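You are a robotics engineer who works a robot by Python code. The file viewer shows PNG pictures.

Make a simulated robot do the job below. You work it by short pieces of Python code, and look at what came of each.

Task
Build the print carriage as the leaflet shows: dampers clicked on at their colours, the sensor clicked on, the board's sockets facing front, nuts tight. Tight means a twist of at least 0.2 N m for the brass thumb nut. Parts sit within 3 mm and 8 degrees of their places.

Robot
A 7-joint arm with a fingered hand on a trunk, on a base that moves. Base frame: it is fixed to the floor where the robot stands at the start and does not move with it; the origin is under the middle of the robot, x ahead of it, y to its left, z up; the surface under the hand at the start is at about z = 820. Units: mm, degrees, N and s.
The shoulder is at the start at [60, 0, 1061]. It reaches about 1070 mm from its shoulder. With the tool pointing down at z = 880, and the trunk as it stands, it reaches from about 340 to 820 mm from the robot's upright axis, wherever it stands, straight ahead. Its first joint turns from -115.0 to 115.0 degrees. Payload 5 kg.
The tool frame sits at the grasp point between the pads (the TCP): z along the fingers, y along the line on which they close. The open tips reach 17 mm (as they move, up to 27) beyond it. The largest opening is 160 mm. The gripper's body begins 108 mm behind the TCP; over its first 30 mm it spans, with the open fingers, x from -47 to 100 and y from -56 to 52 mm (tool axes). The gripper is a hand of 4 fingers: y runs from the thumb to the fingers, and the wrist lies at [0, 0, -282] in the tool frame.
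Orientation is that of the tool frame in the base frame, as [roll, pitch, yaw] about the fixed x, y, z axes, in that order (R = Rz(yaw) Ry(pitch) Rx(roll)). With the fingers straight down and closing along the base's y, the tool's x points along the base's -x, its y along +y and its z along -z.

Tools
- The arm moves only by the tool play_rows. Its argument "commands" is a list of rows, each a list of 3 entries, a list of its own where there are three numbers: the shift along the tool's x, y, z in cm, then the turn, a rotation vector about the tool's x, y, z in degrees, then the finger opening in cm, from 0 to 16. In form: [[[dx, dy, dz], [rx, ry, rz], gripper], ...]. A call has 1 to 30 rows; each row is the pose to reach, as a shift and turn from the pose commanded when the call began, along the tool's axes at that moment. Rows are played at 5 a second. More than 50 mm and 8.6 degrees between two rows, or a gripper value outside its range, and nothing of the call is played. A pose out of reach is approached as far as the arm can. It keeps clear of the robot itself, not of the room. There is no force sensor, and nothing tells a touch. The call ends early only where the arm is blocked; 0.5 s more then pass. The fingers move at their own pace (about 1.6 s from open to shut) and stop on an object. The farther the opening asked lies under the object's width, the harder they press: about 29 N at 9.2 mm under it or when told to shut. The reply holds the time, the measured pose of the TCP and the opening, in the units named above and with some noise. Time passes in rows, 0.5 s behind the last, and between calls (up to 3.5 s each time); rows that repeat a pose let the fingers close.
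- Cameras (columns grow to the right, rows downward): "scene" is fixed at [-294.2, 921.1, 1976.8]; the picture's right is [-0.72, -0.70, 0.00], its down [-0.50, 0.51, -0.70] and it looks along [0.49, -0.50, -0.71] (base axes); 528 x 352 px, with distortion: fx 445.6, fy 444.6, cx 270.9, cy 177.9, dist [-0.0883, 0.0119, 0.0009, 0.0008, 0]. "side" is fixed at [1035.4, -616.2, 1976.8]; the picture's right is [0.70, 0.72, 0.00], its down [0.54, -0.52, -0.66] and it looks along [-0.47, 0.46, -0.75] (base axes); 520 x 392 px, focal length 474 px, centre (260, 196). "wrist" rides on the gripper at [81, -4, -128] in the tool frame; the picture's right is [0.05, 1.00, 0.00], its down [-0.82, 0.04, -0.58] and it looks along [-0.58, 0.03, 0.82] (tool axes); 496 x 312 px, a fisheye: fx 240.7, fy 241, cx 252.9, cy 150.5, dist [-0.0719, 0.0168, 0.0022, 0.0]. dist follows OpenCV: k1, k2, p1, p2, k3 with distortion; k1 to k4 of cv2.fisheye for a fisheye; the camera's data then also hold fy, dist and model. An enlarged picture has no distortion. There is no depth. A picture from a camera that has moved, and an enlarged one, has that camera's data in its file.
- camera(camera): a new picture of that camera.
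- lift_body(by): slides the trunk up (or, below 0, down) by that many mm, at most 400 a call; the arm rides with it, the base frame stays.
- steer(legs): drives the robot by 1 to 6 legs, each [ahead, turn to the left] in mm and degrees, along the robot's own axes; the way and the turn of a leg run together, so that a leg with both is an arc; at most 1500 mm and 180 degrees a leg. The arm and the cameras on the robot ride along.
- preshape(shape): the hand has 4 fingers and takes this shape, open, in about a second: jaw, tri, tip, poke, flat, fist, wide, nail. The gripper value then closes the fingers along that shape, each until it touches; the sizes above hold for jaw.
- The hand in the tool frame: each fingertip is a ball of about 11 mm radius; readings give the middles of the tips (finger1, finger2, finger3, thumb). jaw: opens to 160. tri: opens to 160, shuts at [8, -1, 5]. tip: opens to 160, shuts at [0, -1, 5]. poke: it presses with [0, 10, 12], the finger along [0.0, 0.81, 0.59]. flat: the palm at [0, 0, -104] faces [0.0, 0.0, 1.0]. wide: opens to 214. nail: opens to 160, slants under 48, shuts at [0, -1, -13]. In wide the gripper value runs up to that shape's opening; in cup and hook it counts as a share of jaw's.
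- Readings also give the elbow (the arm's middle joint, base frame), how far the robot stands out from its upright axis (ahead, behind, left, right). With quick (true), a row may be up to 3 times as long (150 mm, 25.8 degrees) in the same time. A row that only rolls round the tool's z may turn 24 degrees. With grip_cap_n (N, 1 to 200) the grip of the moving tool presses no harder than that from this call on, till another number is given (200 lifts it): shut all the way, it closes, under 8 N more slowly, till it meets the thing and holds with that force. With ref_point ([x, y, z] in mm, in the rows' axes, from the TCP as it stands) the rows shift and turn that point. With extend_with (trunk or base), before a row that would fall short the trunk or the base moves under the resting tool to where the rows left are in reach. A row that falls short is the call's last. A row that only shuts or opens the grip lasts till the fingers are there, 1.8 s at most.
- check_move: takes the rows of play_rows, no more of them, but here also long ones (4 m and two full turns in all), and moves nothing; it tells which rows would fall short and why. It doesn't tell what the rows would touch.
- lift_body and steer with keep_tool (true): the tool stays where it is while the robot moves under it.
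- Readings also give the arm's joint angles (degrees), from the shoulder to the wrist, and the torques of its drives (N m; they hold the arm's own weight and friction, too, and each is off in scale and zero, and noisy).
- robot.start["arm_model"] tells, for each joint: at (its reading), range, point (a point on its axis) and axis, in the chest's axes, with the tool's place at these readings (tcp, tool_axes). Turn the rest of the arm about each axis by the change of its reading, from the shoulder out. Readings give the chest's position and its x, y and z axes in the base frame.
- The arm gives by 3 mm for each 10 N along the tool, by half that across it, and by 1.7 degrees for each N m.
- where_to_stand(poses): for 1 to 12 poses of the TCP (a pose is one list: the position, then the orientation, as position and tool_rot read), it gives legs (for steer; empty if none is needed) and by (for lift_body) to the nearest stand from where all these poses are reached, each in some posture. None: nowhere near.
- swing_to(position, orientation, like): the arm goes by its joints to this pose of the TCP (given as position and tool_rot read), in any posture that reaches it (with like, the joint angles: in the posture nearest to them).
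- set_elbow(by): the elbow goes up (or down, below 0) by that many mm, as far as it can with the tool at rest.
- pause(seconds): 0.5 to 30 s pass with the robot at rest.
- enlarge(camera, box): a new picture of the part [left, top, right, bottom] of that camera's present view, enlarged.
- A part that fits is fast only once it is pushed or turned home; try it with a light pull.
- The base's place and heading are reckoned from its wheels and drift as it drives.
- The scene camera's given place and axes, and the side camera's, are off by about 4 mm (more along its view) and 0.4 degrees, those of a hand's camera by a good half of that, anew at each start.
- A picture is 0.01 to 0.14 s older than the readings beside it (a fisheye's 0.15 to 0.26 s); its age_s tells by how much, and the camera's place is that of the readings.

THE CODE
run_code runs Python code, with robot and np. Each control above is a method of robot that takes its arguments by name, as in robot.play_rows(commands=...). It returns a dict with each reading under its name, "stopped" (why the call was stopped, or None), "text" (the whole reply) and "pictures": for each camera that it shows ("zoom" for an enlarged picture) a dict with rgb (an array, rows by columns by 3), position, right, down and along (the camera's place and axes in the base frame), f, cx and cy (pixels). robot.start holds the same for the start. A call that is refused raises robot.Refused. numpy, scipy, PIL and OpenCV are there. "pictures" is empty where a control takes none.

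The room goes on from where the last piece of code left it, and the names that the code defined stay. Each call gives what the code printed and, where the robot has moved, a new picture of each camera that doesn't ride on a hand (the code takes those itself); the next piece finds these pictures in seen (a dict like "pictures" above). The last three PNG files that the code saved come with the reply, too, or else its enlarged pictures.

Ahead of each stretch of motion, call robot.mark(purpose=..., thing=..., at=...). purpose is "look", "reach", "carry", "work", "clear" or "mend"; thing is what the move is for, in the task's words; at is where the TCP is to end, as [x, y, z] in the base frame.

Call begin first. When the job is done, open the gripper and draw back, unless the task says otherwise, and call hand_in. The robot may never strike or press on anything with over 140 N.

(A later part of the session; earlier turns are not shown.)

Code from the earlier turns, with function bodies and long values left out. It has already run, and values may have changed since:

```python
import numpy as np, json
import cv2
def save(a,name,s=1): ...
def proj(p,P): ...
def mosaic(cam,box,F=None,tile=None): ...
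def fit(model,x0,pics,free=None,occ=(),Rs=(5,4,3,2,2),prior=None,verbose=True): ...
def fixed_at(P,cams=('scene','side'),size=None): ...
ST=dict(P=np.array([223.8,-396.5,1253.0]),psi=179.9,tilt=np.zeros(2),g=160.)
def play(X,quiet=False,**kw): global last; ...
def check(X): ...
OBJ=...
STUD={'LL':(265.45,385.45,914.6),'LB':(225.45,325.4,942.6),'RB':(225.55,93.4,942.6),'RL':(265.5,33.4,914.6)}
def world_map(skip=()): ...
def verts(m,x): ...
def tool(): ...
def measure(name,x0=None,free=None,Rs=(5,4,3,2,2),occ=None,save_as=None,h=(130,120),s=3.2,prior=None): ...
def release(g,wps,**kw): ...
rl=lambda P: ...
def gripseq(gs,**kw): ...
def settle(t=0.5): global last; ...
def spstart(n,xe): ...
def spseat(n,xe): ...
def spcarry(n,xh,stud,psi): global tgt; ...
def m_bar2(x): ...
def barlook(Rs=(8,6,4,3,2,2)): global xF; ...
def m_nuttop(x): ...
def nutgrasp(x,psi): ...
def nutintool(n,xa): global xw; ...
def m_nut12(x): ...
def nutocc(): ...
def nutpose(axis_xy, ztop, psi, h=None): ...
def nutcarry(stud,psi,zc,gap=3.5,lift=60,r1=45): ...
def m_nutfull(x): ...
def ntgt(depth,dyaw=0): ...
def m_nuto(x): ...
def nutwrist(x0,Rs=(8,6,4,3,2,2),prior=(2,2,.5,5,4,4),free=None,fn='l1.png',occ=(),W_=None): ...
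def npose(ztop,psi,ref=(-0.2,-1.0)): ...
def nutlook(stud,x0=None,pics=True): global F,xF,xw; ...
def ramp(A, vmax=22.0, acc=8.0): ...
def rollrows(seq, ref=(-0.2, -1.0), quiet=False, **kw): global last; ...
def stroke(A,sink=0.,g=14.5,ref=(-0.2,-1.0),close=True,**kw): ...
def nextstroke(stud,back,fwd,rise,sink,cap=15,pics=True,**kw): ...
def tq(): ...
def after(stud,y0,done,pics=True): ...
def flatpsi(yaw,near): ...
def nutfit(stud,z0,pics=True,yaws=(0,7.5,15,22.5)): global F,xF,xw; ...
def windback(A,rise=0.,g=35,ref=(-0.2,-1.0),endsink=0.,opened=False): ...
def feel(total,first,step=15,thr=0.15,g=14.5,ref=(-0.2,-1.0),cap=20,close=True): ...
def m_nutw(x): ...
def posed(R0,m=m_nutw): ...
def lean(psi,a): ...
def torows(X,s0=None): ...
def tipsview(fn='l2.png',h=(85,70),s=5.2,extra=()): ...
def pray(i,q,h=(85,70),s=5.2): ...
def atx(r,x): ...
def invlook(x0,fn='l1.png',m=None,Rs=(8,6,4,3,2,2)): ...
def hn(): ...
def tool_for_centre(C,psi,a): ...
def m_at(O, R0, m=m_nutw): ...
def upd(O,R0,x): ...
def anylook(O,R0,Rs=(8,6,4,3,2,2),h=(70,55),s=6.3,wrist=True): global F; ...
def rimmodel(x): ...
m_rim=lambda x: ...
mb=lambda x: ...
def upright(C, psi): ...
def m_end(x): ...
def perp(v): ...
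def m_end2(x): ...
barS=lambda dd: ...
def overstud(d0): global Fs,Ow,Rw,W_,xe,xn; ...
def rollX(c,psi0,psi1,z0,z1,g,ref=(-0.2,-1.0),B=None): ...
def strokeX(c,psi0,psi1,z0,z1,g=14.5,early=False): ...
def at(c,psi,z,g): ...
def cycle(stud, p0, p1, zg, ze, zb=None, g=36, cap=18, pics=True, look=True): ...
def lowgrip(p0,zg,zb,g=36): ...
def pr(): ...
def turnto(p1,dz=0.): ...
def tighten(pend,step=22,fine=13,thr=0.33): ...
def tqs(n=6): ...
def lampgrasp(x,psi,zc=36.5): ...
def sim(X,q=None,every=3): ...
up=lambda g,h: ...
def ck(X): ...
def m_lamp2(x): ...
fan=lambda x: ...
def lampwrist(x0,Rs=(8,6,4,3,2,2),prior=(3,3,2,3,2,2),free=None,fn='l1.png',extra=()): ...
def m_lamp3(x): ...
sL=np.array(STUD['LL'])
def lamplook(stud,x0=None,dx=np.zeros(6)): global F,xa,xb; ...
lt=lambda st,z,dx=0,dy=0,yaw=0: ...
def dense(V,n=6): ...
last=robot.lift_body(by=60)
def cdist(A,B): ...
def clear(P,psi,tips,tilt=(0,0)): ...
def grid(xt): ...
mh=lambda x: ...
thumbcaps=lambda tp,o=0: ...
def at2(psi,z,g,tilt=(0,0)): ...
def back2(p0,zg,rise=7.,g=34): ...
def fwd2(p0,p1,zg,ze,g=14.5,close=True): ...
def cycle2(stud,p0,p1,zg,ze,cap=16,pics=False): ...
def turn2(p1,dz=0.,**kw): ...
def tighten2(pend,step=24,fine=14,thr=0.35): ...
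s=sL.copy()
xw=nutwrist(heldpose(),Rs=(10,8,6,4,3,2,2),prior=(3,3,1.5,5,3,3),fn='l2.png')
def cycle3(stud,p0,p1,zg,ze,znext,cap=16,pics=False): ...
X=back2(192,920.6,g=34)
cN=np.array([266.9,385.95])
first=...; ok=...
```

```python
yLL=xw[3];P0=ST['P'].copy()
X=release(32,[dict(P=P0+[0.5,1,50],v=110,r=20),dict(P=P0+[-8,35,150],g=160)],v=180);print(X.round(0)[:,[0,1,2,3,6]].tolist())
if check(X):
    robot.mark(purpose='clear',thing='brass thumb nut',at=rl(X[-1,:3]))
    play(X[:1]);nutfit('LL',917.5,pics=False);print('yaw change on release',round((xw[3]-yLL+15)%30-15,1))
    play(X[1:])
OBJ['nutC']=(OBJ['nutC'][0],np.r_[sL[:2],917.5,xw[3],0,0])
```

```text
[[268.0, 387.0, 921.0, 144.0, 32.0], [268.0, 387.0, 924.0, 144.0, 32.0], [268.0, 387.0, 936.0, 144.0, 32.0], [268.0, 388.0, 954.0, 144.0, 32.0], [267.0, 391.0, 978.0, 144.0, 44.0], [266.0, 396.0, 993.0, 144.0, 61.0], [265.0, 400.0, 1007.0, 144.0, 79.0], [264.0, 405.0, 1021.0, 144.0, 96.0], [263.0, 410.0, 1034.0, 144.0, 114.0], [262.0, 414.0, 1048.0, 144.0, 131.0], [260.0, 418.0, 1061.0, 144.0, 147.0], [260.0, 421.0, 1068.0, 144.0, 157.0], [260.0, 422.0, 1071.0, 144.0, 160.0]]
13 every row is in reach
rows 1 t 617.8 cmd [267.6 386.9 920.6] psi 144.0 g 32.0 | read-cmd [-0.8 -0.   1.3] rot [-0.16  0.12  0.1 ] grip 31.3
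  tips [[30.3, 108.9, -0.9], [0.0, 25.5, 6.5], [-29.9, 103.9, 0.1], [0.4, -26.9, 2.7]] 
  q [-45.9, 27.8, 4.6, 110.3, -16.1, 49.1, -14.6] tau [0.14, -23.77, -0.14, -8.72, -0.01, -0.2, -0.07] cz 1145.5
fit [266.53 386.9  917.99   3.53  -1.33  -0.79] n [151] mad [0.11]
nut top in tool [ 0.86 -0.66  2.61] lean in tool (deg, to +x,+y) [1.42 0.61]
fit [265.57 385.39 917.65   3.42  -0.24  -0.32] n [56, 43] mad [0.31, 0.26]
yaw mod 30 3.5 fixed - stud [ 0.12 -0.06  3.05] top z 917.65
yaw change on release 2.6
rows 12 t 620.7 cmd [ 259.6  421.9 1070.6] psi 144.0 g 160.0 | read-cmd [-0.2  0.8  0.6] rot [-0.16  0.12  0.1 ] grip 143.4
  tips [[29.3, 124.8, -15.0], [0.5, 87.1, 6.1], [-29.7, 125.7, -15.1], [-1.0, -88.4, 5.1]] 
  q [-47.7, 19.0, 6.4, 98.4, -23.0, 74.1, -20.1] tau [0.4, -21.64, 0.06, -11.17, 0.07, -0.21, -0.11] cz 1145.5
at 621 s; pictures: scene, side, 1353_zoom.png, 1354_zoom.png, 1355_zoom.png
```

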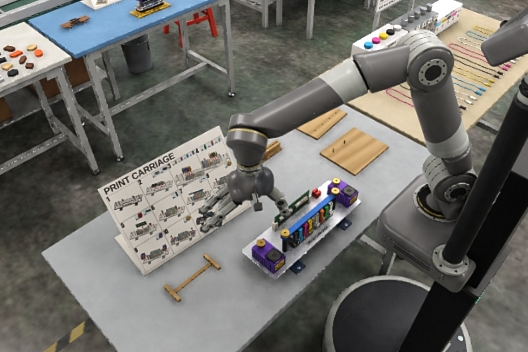

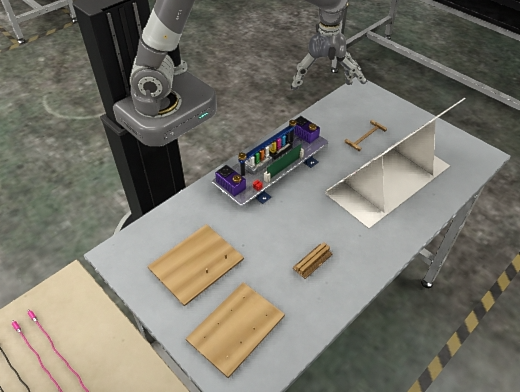

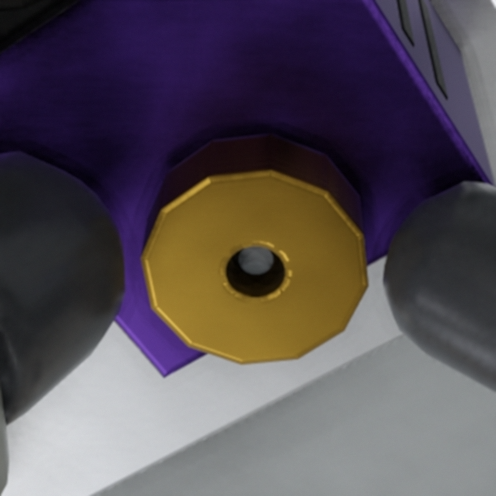

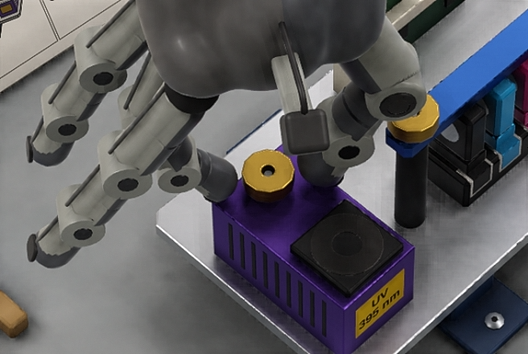

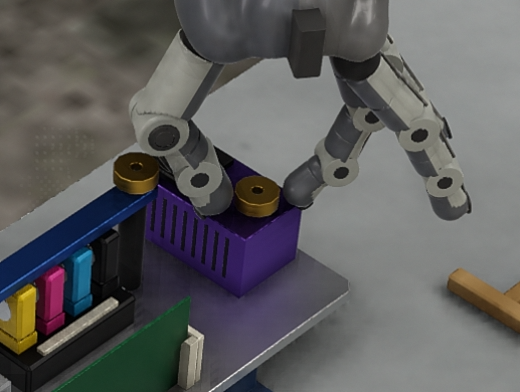

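```python
V=np.array([[x,y,z] for x in(170,325) for y in(-5,425) for z in(850,950)],float)
F=fixed_at(V)
ims=[]
for p in F:
    u=proj(p,V);lo=np.maximum(u.min(0).astype(int),0);hi=u.max(0).astype(int);im=p['rgb'][lo[1]:hi[1],lo[0]:hi[0]];ims.append(cv2.resize(im,None,fx=1500/im.shape[1],fy=1500/im.shape[1],interpolation=cv2.INTER_CUBIC))
save(ims[0],'l0.png');save(ims[1],'l1.png')
z=mosaic('scene',[95,125,255,278]);im=z['rgb'];save(cv2.resize(im,None,fx=1600/im.shape[1],fy=1600/im.shape[1],interpolation=cv2.INTER_CUBIC),'l2.png')
for n in('lamp1','lamp2'):
    x0=OBJ[n][1];F=fixed_at(verts(m_lamp3,x0));oc=fan(x0)+world_map(skip=['lamp1','lamp2'])[0];print(n,end=' ');fit(m_lamp3,x0,F,occ=oc,prior=(3,3,3,2,2,2))
for n,st in(('nutA','RB'),('nutD','LB'),('nutB','RL'),('nutC','LL')):
    x0=np.r_[OBJ[n][1][:4],0,0];x0[:2]=STUD[st][:2];F=fixed_at(verts(m_nut12,x0));print(n,st,x0.round(1),end=' ');fit(m_nut12,x0,F,prior=(1,1,2,8,.7,.7),Rs=(3,2,2))
for n in('sensor','board','bar','headG','headB','dY','dG','dC','dW1','dO','dK','dW2','dM'):
    print(n,np.round(OBJ[n][1][:6],1),end=' ')
    try: measure(n,Rs=(3,2,2),prior=(1,1,1,1,1,1)+(1,)*(len(OBJ[n][1])-6))
    except Exception as e: print('fit failed',e)
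```

```text
lamp1 fit [234.82  33.16 853.95  -0.4    0.    -0.11] n [130, 145] mad [0.18, 0.13]
lamp2 fit [234.59 385.72 853.94   0.25  -0.23   0.01] n [194, 99] mad [0.12, 0.18]
nutA RB [225.6  93.4 945.4  12.5   0.    0. ] fit [225.64  93.39 945.69  12.87   0.36   0.48] n [58, 58] mad [0.33, 0.36]
nutD LB [225.4 325.4 945.6  18.8   0.    0. ] fit [225.36 325.33 945.78  15.21  -0.05   0.03] n [61, 49] mad [0.26, 0.34]
nutB RL [265.5  33.4 917.4  34.    0.    0. ] fit [265.79  33.41 917.69  36.58   0.83   2.99] n [52, 58] mad [0.25, 0.38]
nutC LL [265.4 385.4 917.5   3.5   0.    0. ] fit [265.6  385.27 917.95   3.25   0.07  -0.1 ] n [62, 50] mad [0.27, 0.36]
sensor [301.5  87.4 858.7   0.    0.    0. ] fit [301.41  87.62 858.33   0.57   0.62   0.31] n [76, 105] mad [0.22, 0.34]
board [301.  209.6 920.6  -0.    0.    0.8] fit [301.   209.66 920.66  -0.01   0.11   0.72] n [191, 109] mad [0.19, 0.09]
bar [225.  208.8 931.9   0.    0.    0. ] fit [226.07 208.94 931.71  -0.02   0.07  -2.34] n [264, 252] mad [0.18, 0.08]
headG [229.3 159.3 852.9   0.    0.    0. ] fit [230.34 158.77 852.74  -0.18  -0.37  -2.27] n [92, 147] mad [0.14, 0.35]
headB [229.2 259.2 852.9   0.    0.    0. ] fit [229.01 259.81 853.95  -0.26  -0.01   0.85] n [108, 122] mad [0.16, 0.29]
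dY [225.5 226.2 880.9   0.    0.    0. ] fit [224.92 226.5  881.04   0.62   0.17   0.68] n [51, 66] mad [0.3, 0.23]
dG [225.6 148.3 880.9   0.    0.    0. ] fit [225.01 148.39 881.08   0.9    0.36   0.28] n [49, 50] mad [0.29, 0.19]
dC [225.5 270.2 880.9   0.    0.    0. ] fit [225.24 270.53 880.87   1.4    0.24   0.37] n [50, 48] mad [0.24, 0.31]
dW1 [225.6 192.3 880.9   0.    0.    0. ] fit [225.16 192.38 881.24   1.39   0.21   0.21] n [71, 50] mad [0.28, 0.3]
dO [225.6 170.3 880.9   0.    0.    0. ] fit [224.91 170.49 881.39   0.56   0.29   0.43] n [51, 49] mad [0.26, 0.3]
dK [225.5 292.2 880.9   0.    0.    0. ] fit [225.6  292.28 881.16   0.63  -0.03  -0.04] n [79, 44] mad [0.3, 0.56]
dW2 [225.6 126.3 880.9   0.    0.    0. ] fit [224.77 126.47 881.16   1.3    0.4    0.8 ] n [50, 81] mad [0.21, 0.32]
dM [225.5 248.2 880.9   0.    0.    0. ] fit [225.25 248.54 881.07   0.71   0.33   0.11] n [51, 49] mad [0.28, 0.36]
at 621 s; pictures: l0.png, l1.png, l2.png
```

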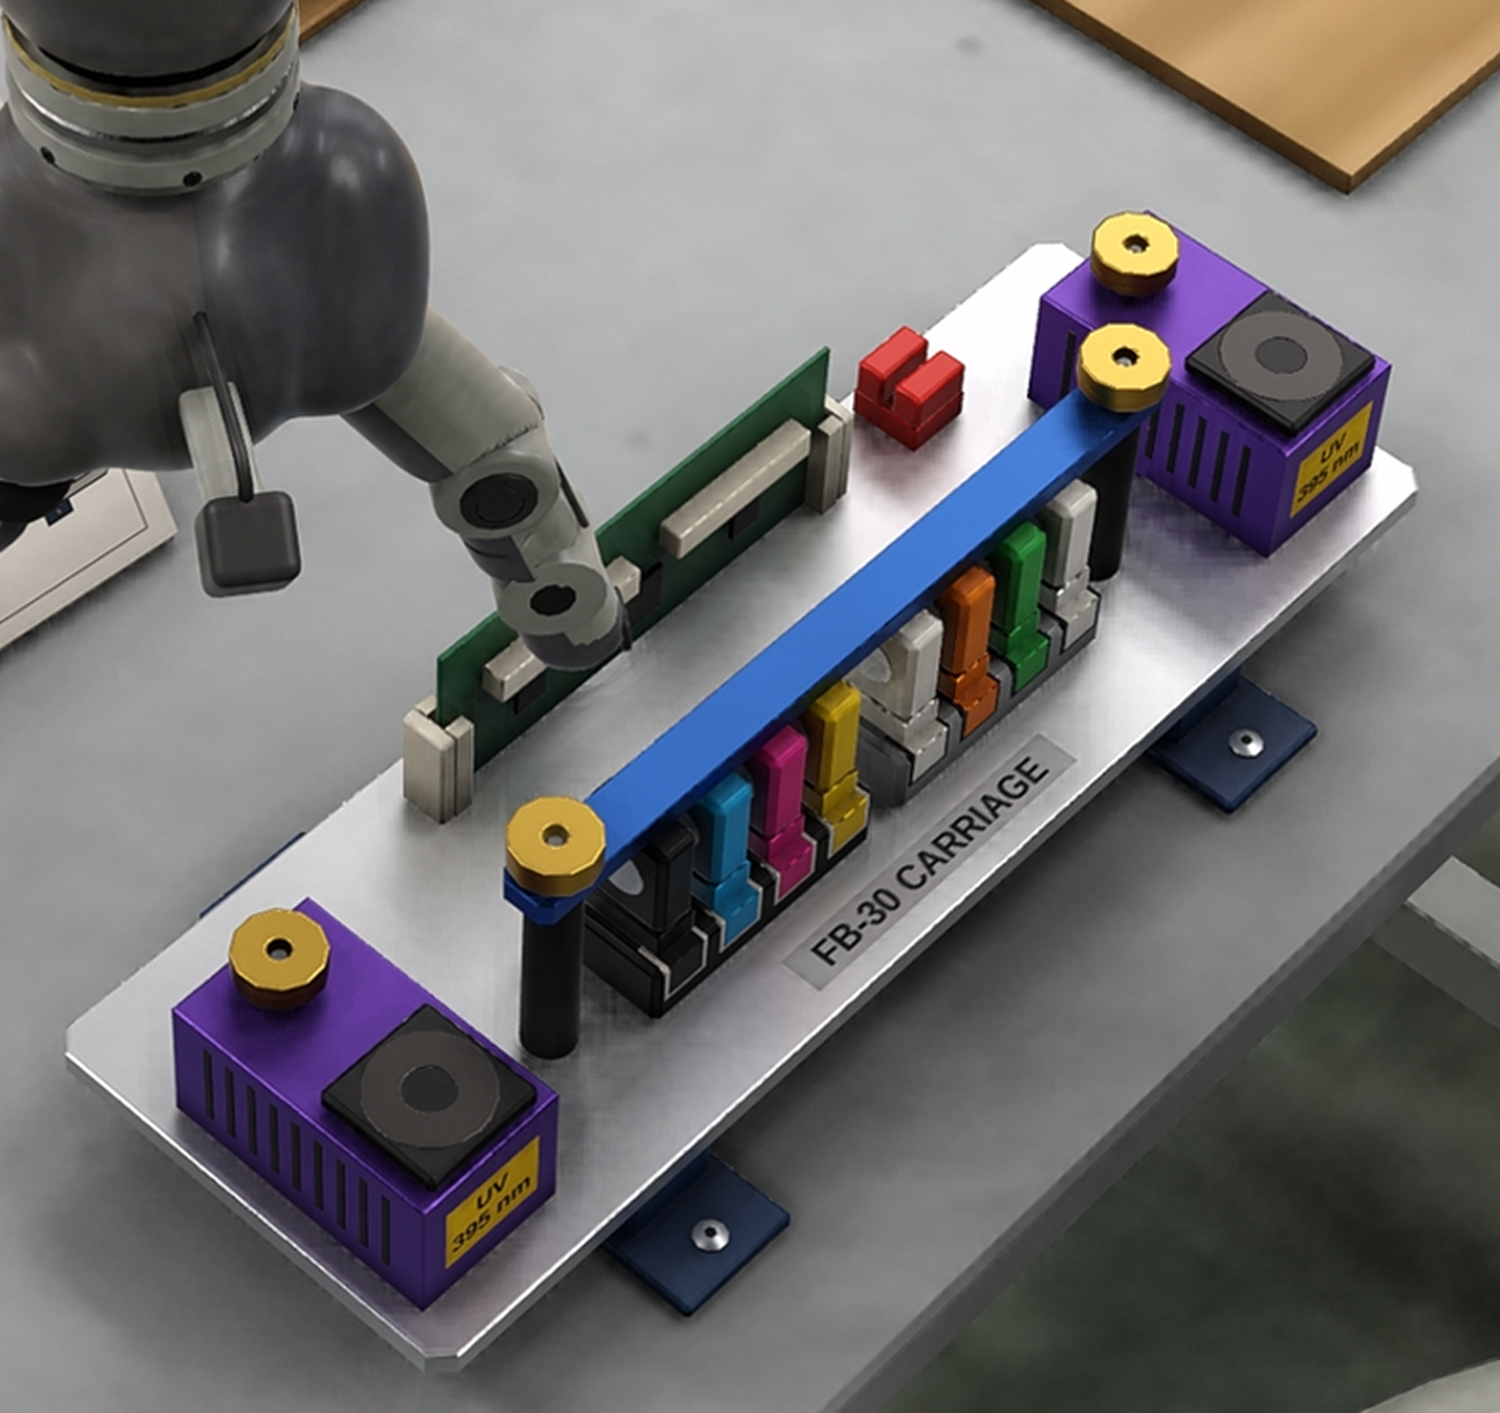

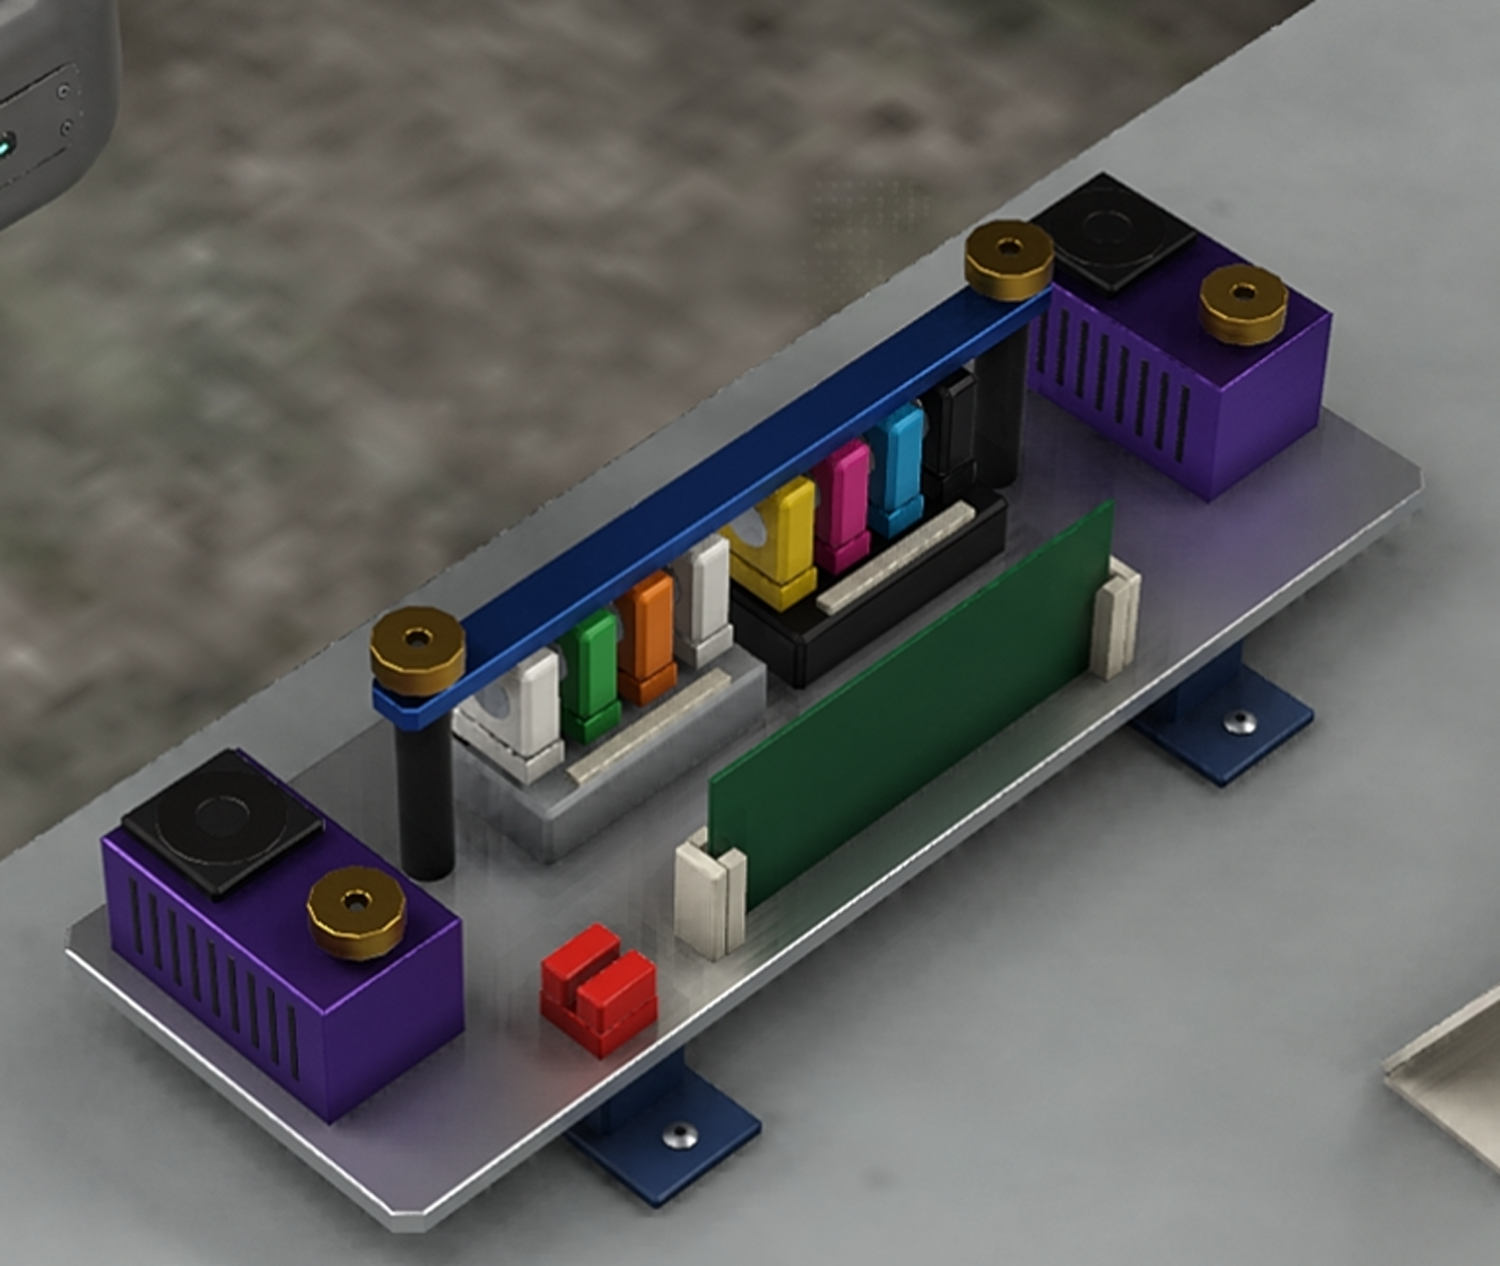

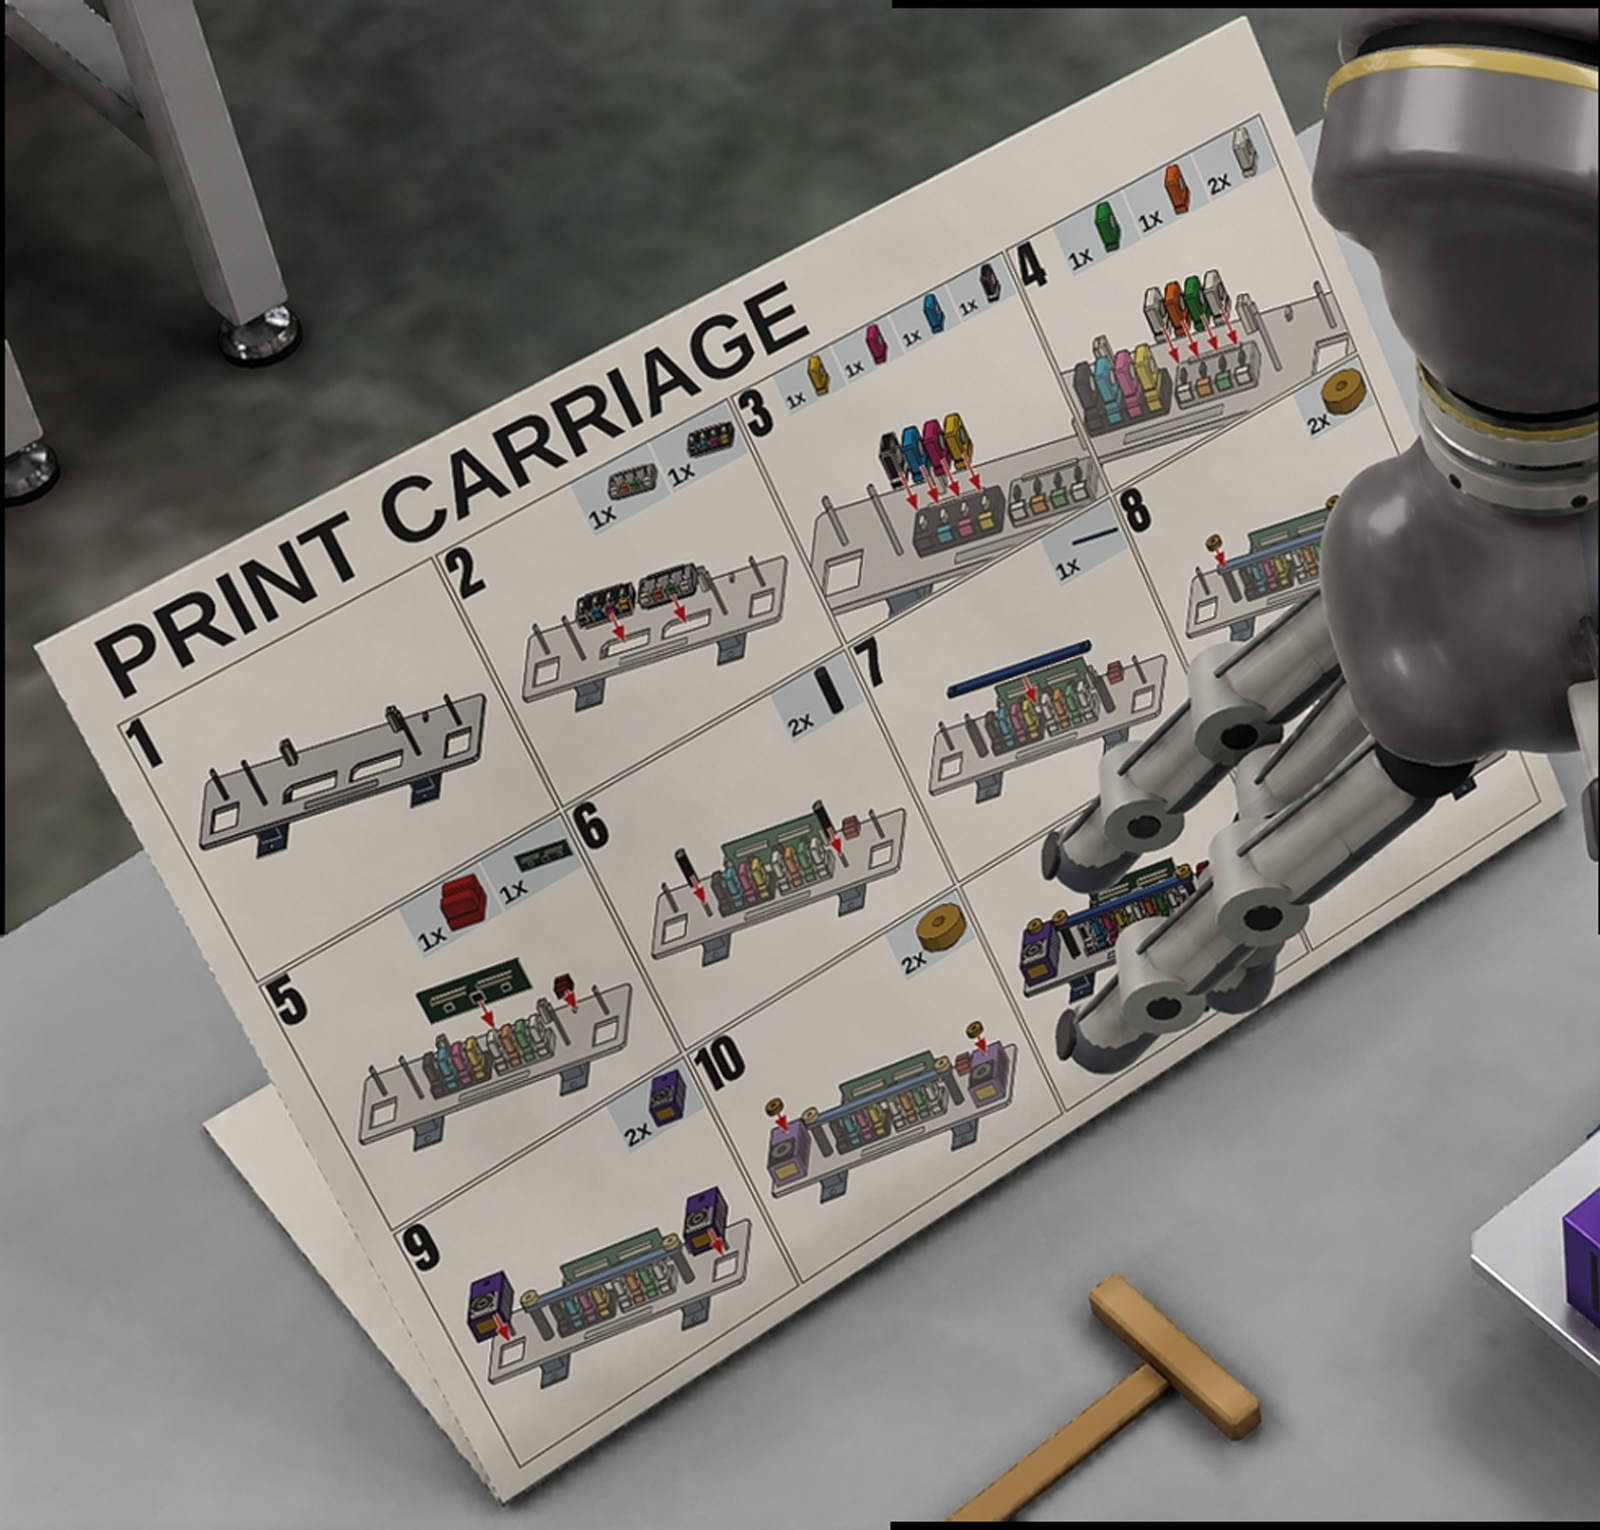

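```python
rows=[]
for c in('scene','side'):
    a=robot.start['pictures'][c]['rgb'];b=robot.camera(camera=c)['pictures'][c]['rgb']
    im=np.hstack([a,b]);rows.append(cv2.resize(im,(1760,int(im.shape[0]*1760/im.shape[1])),interpolation=cv2.INTER_CUBIC))
save(np.vstack(rows),'l0.png')
```

```text
at 621 s; pictures: l0.png
```

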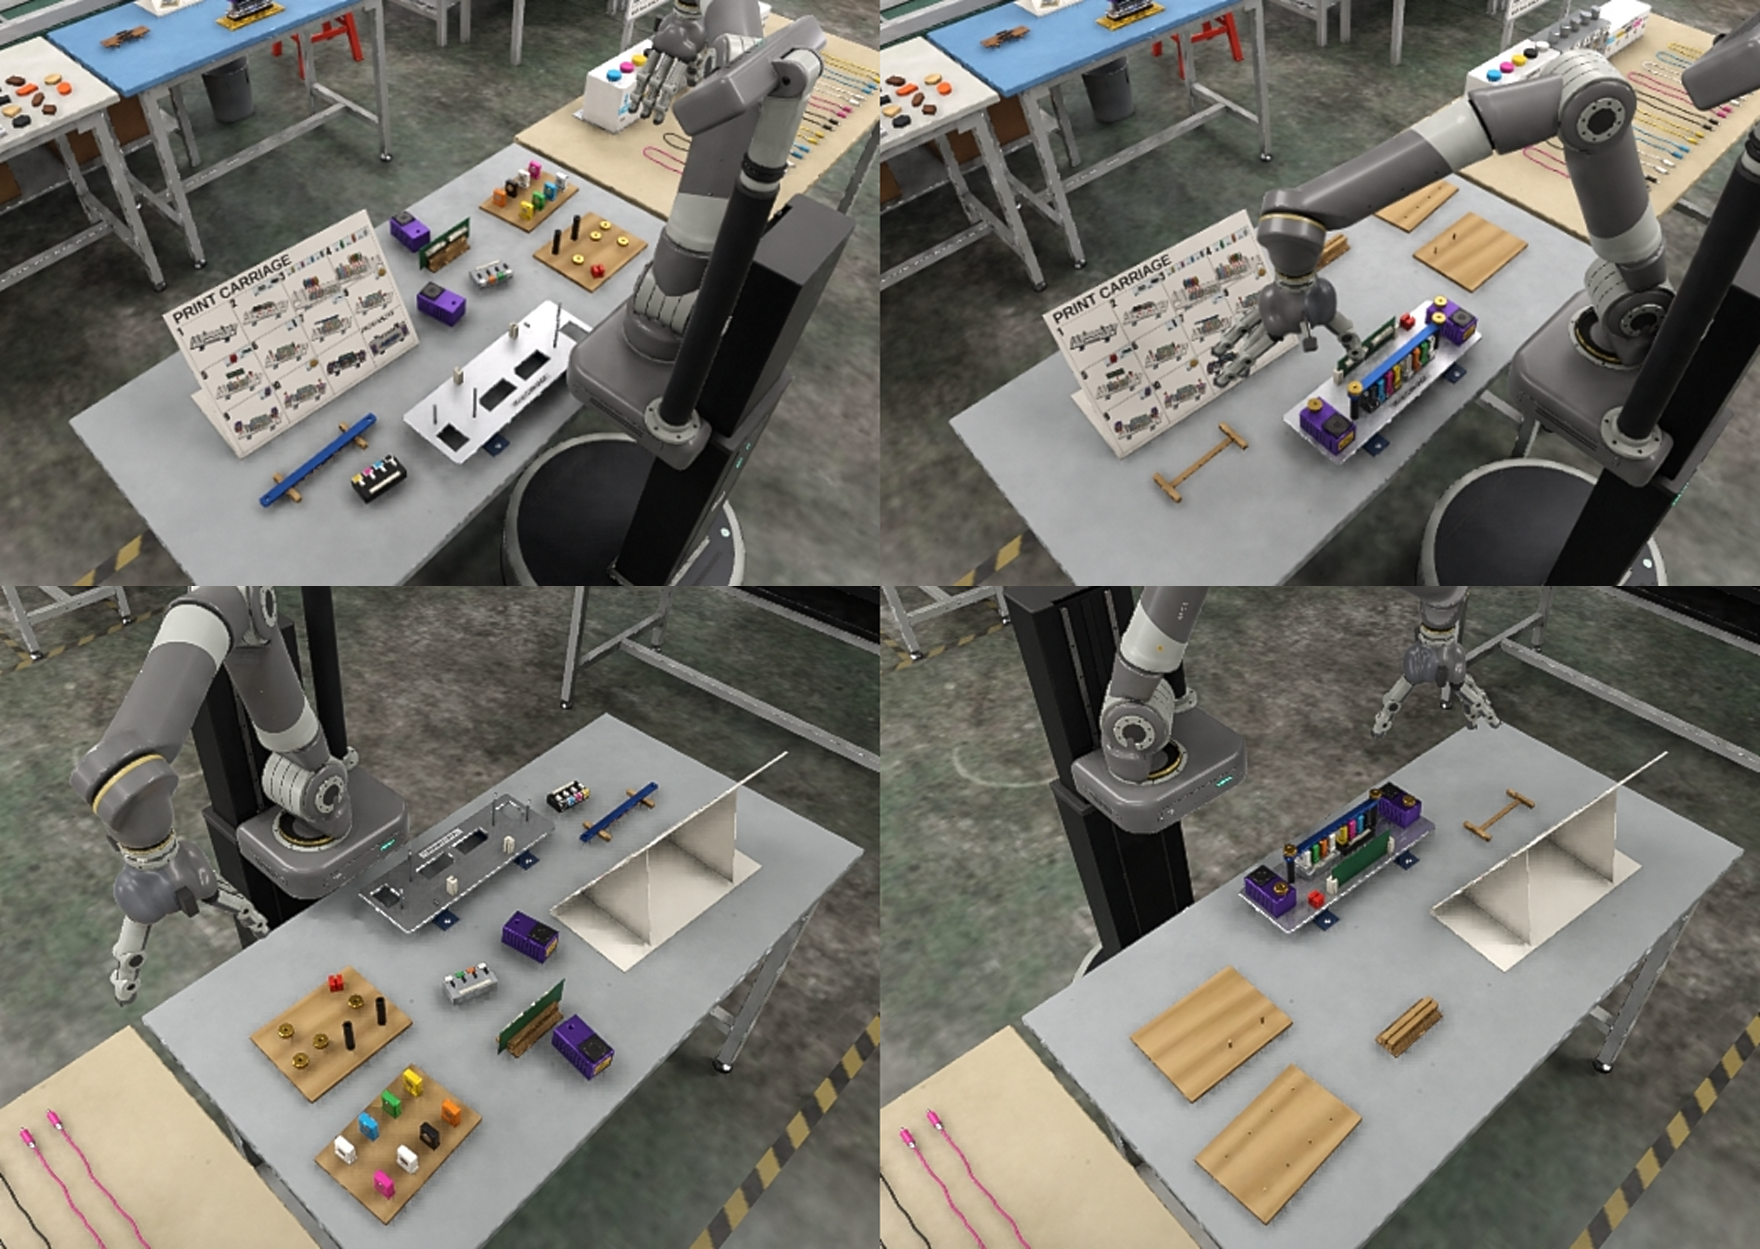

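Request:
hand_in()

```text
Handed in.
```

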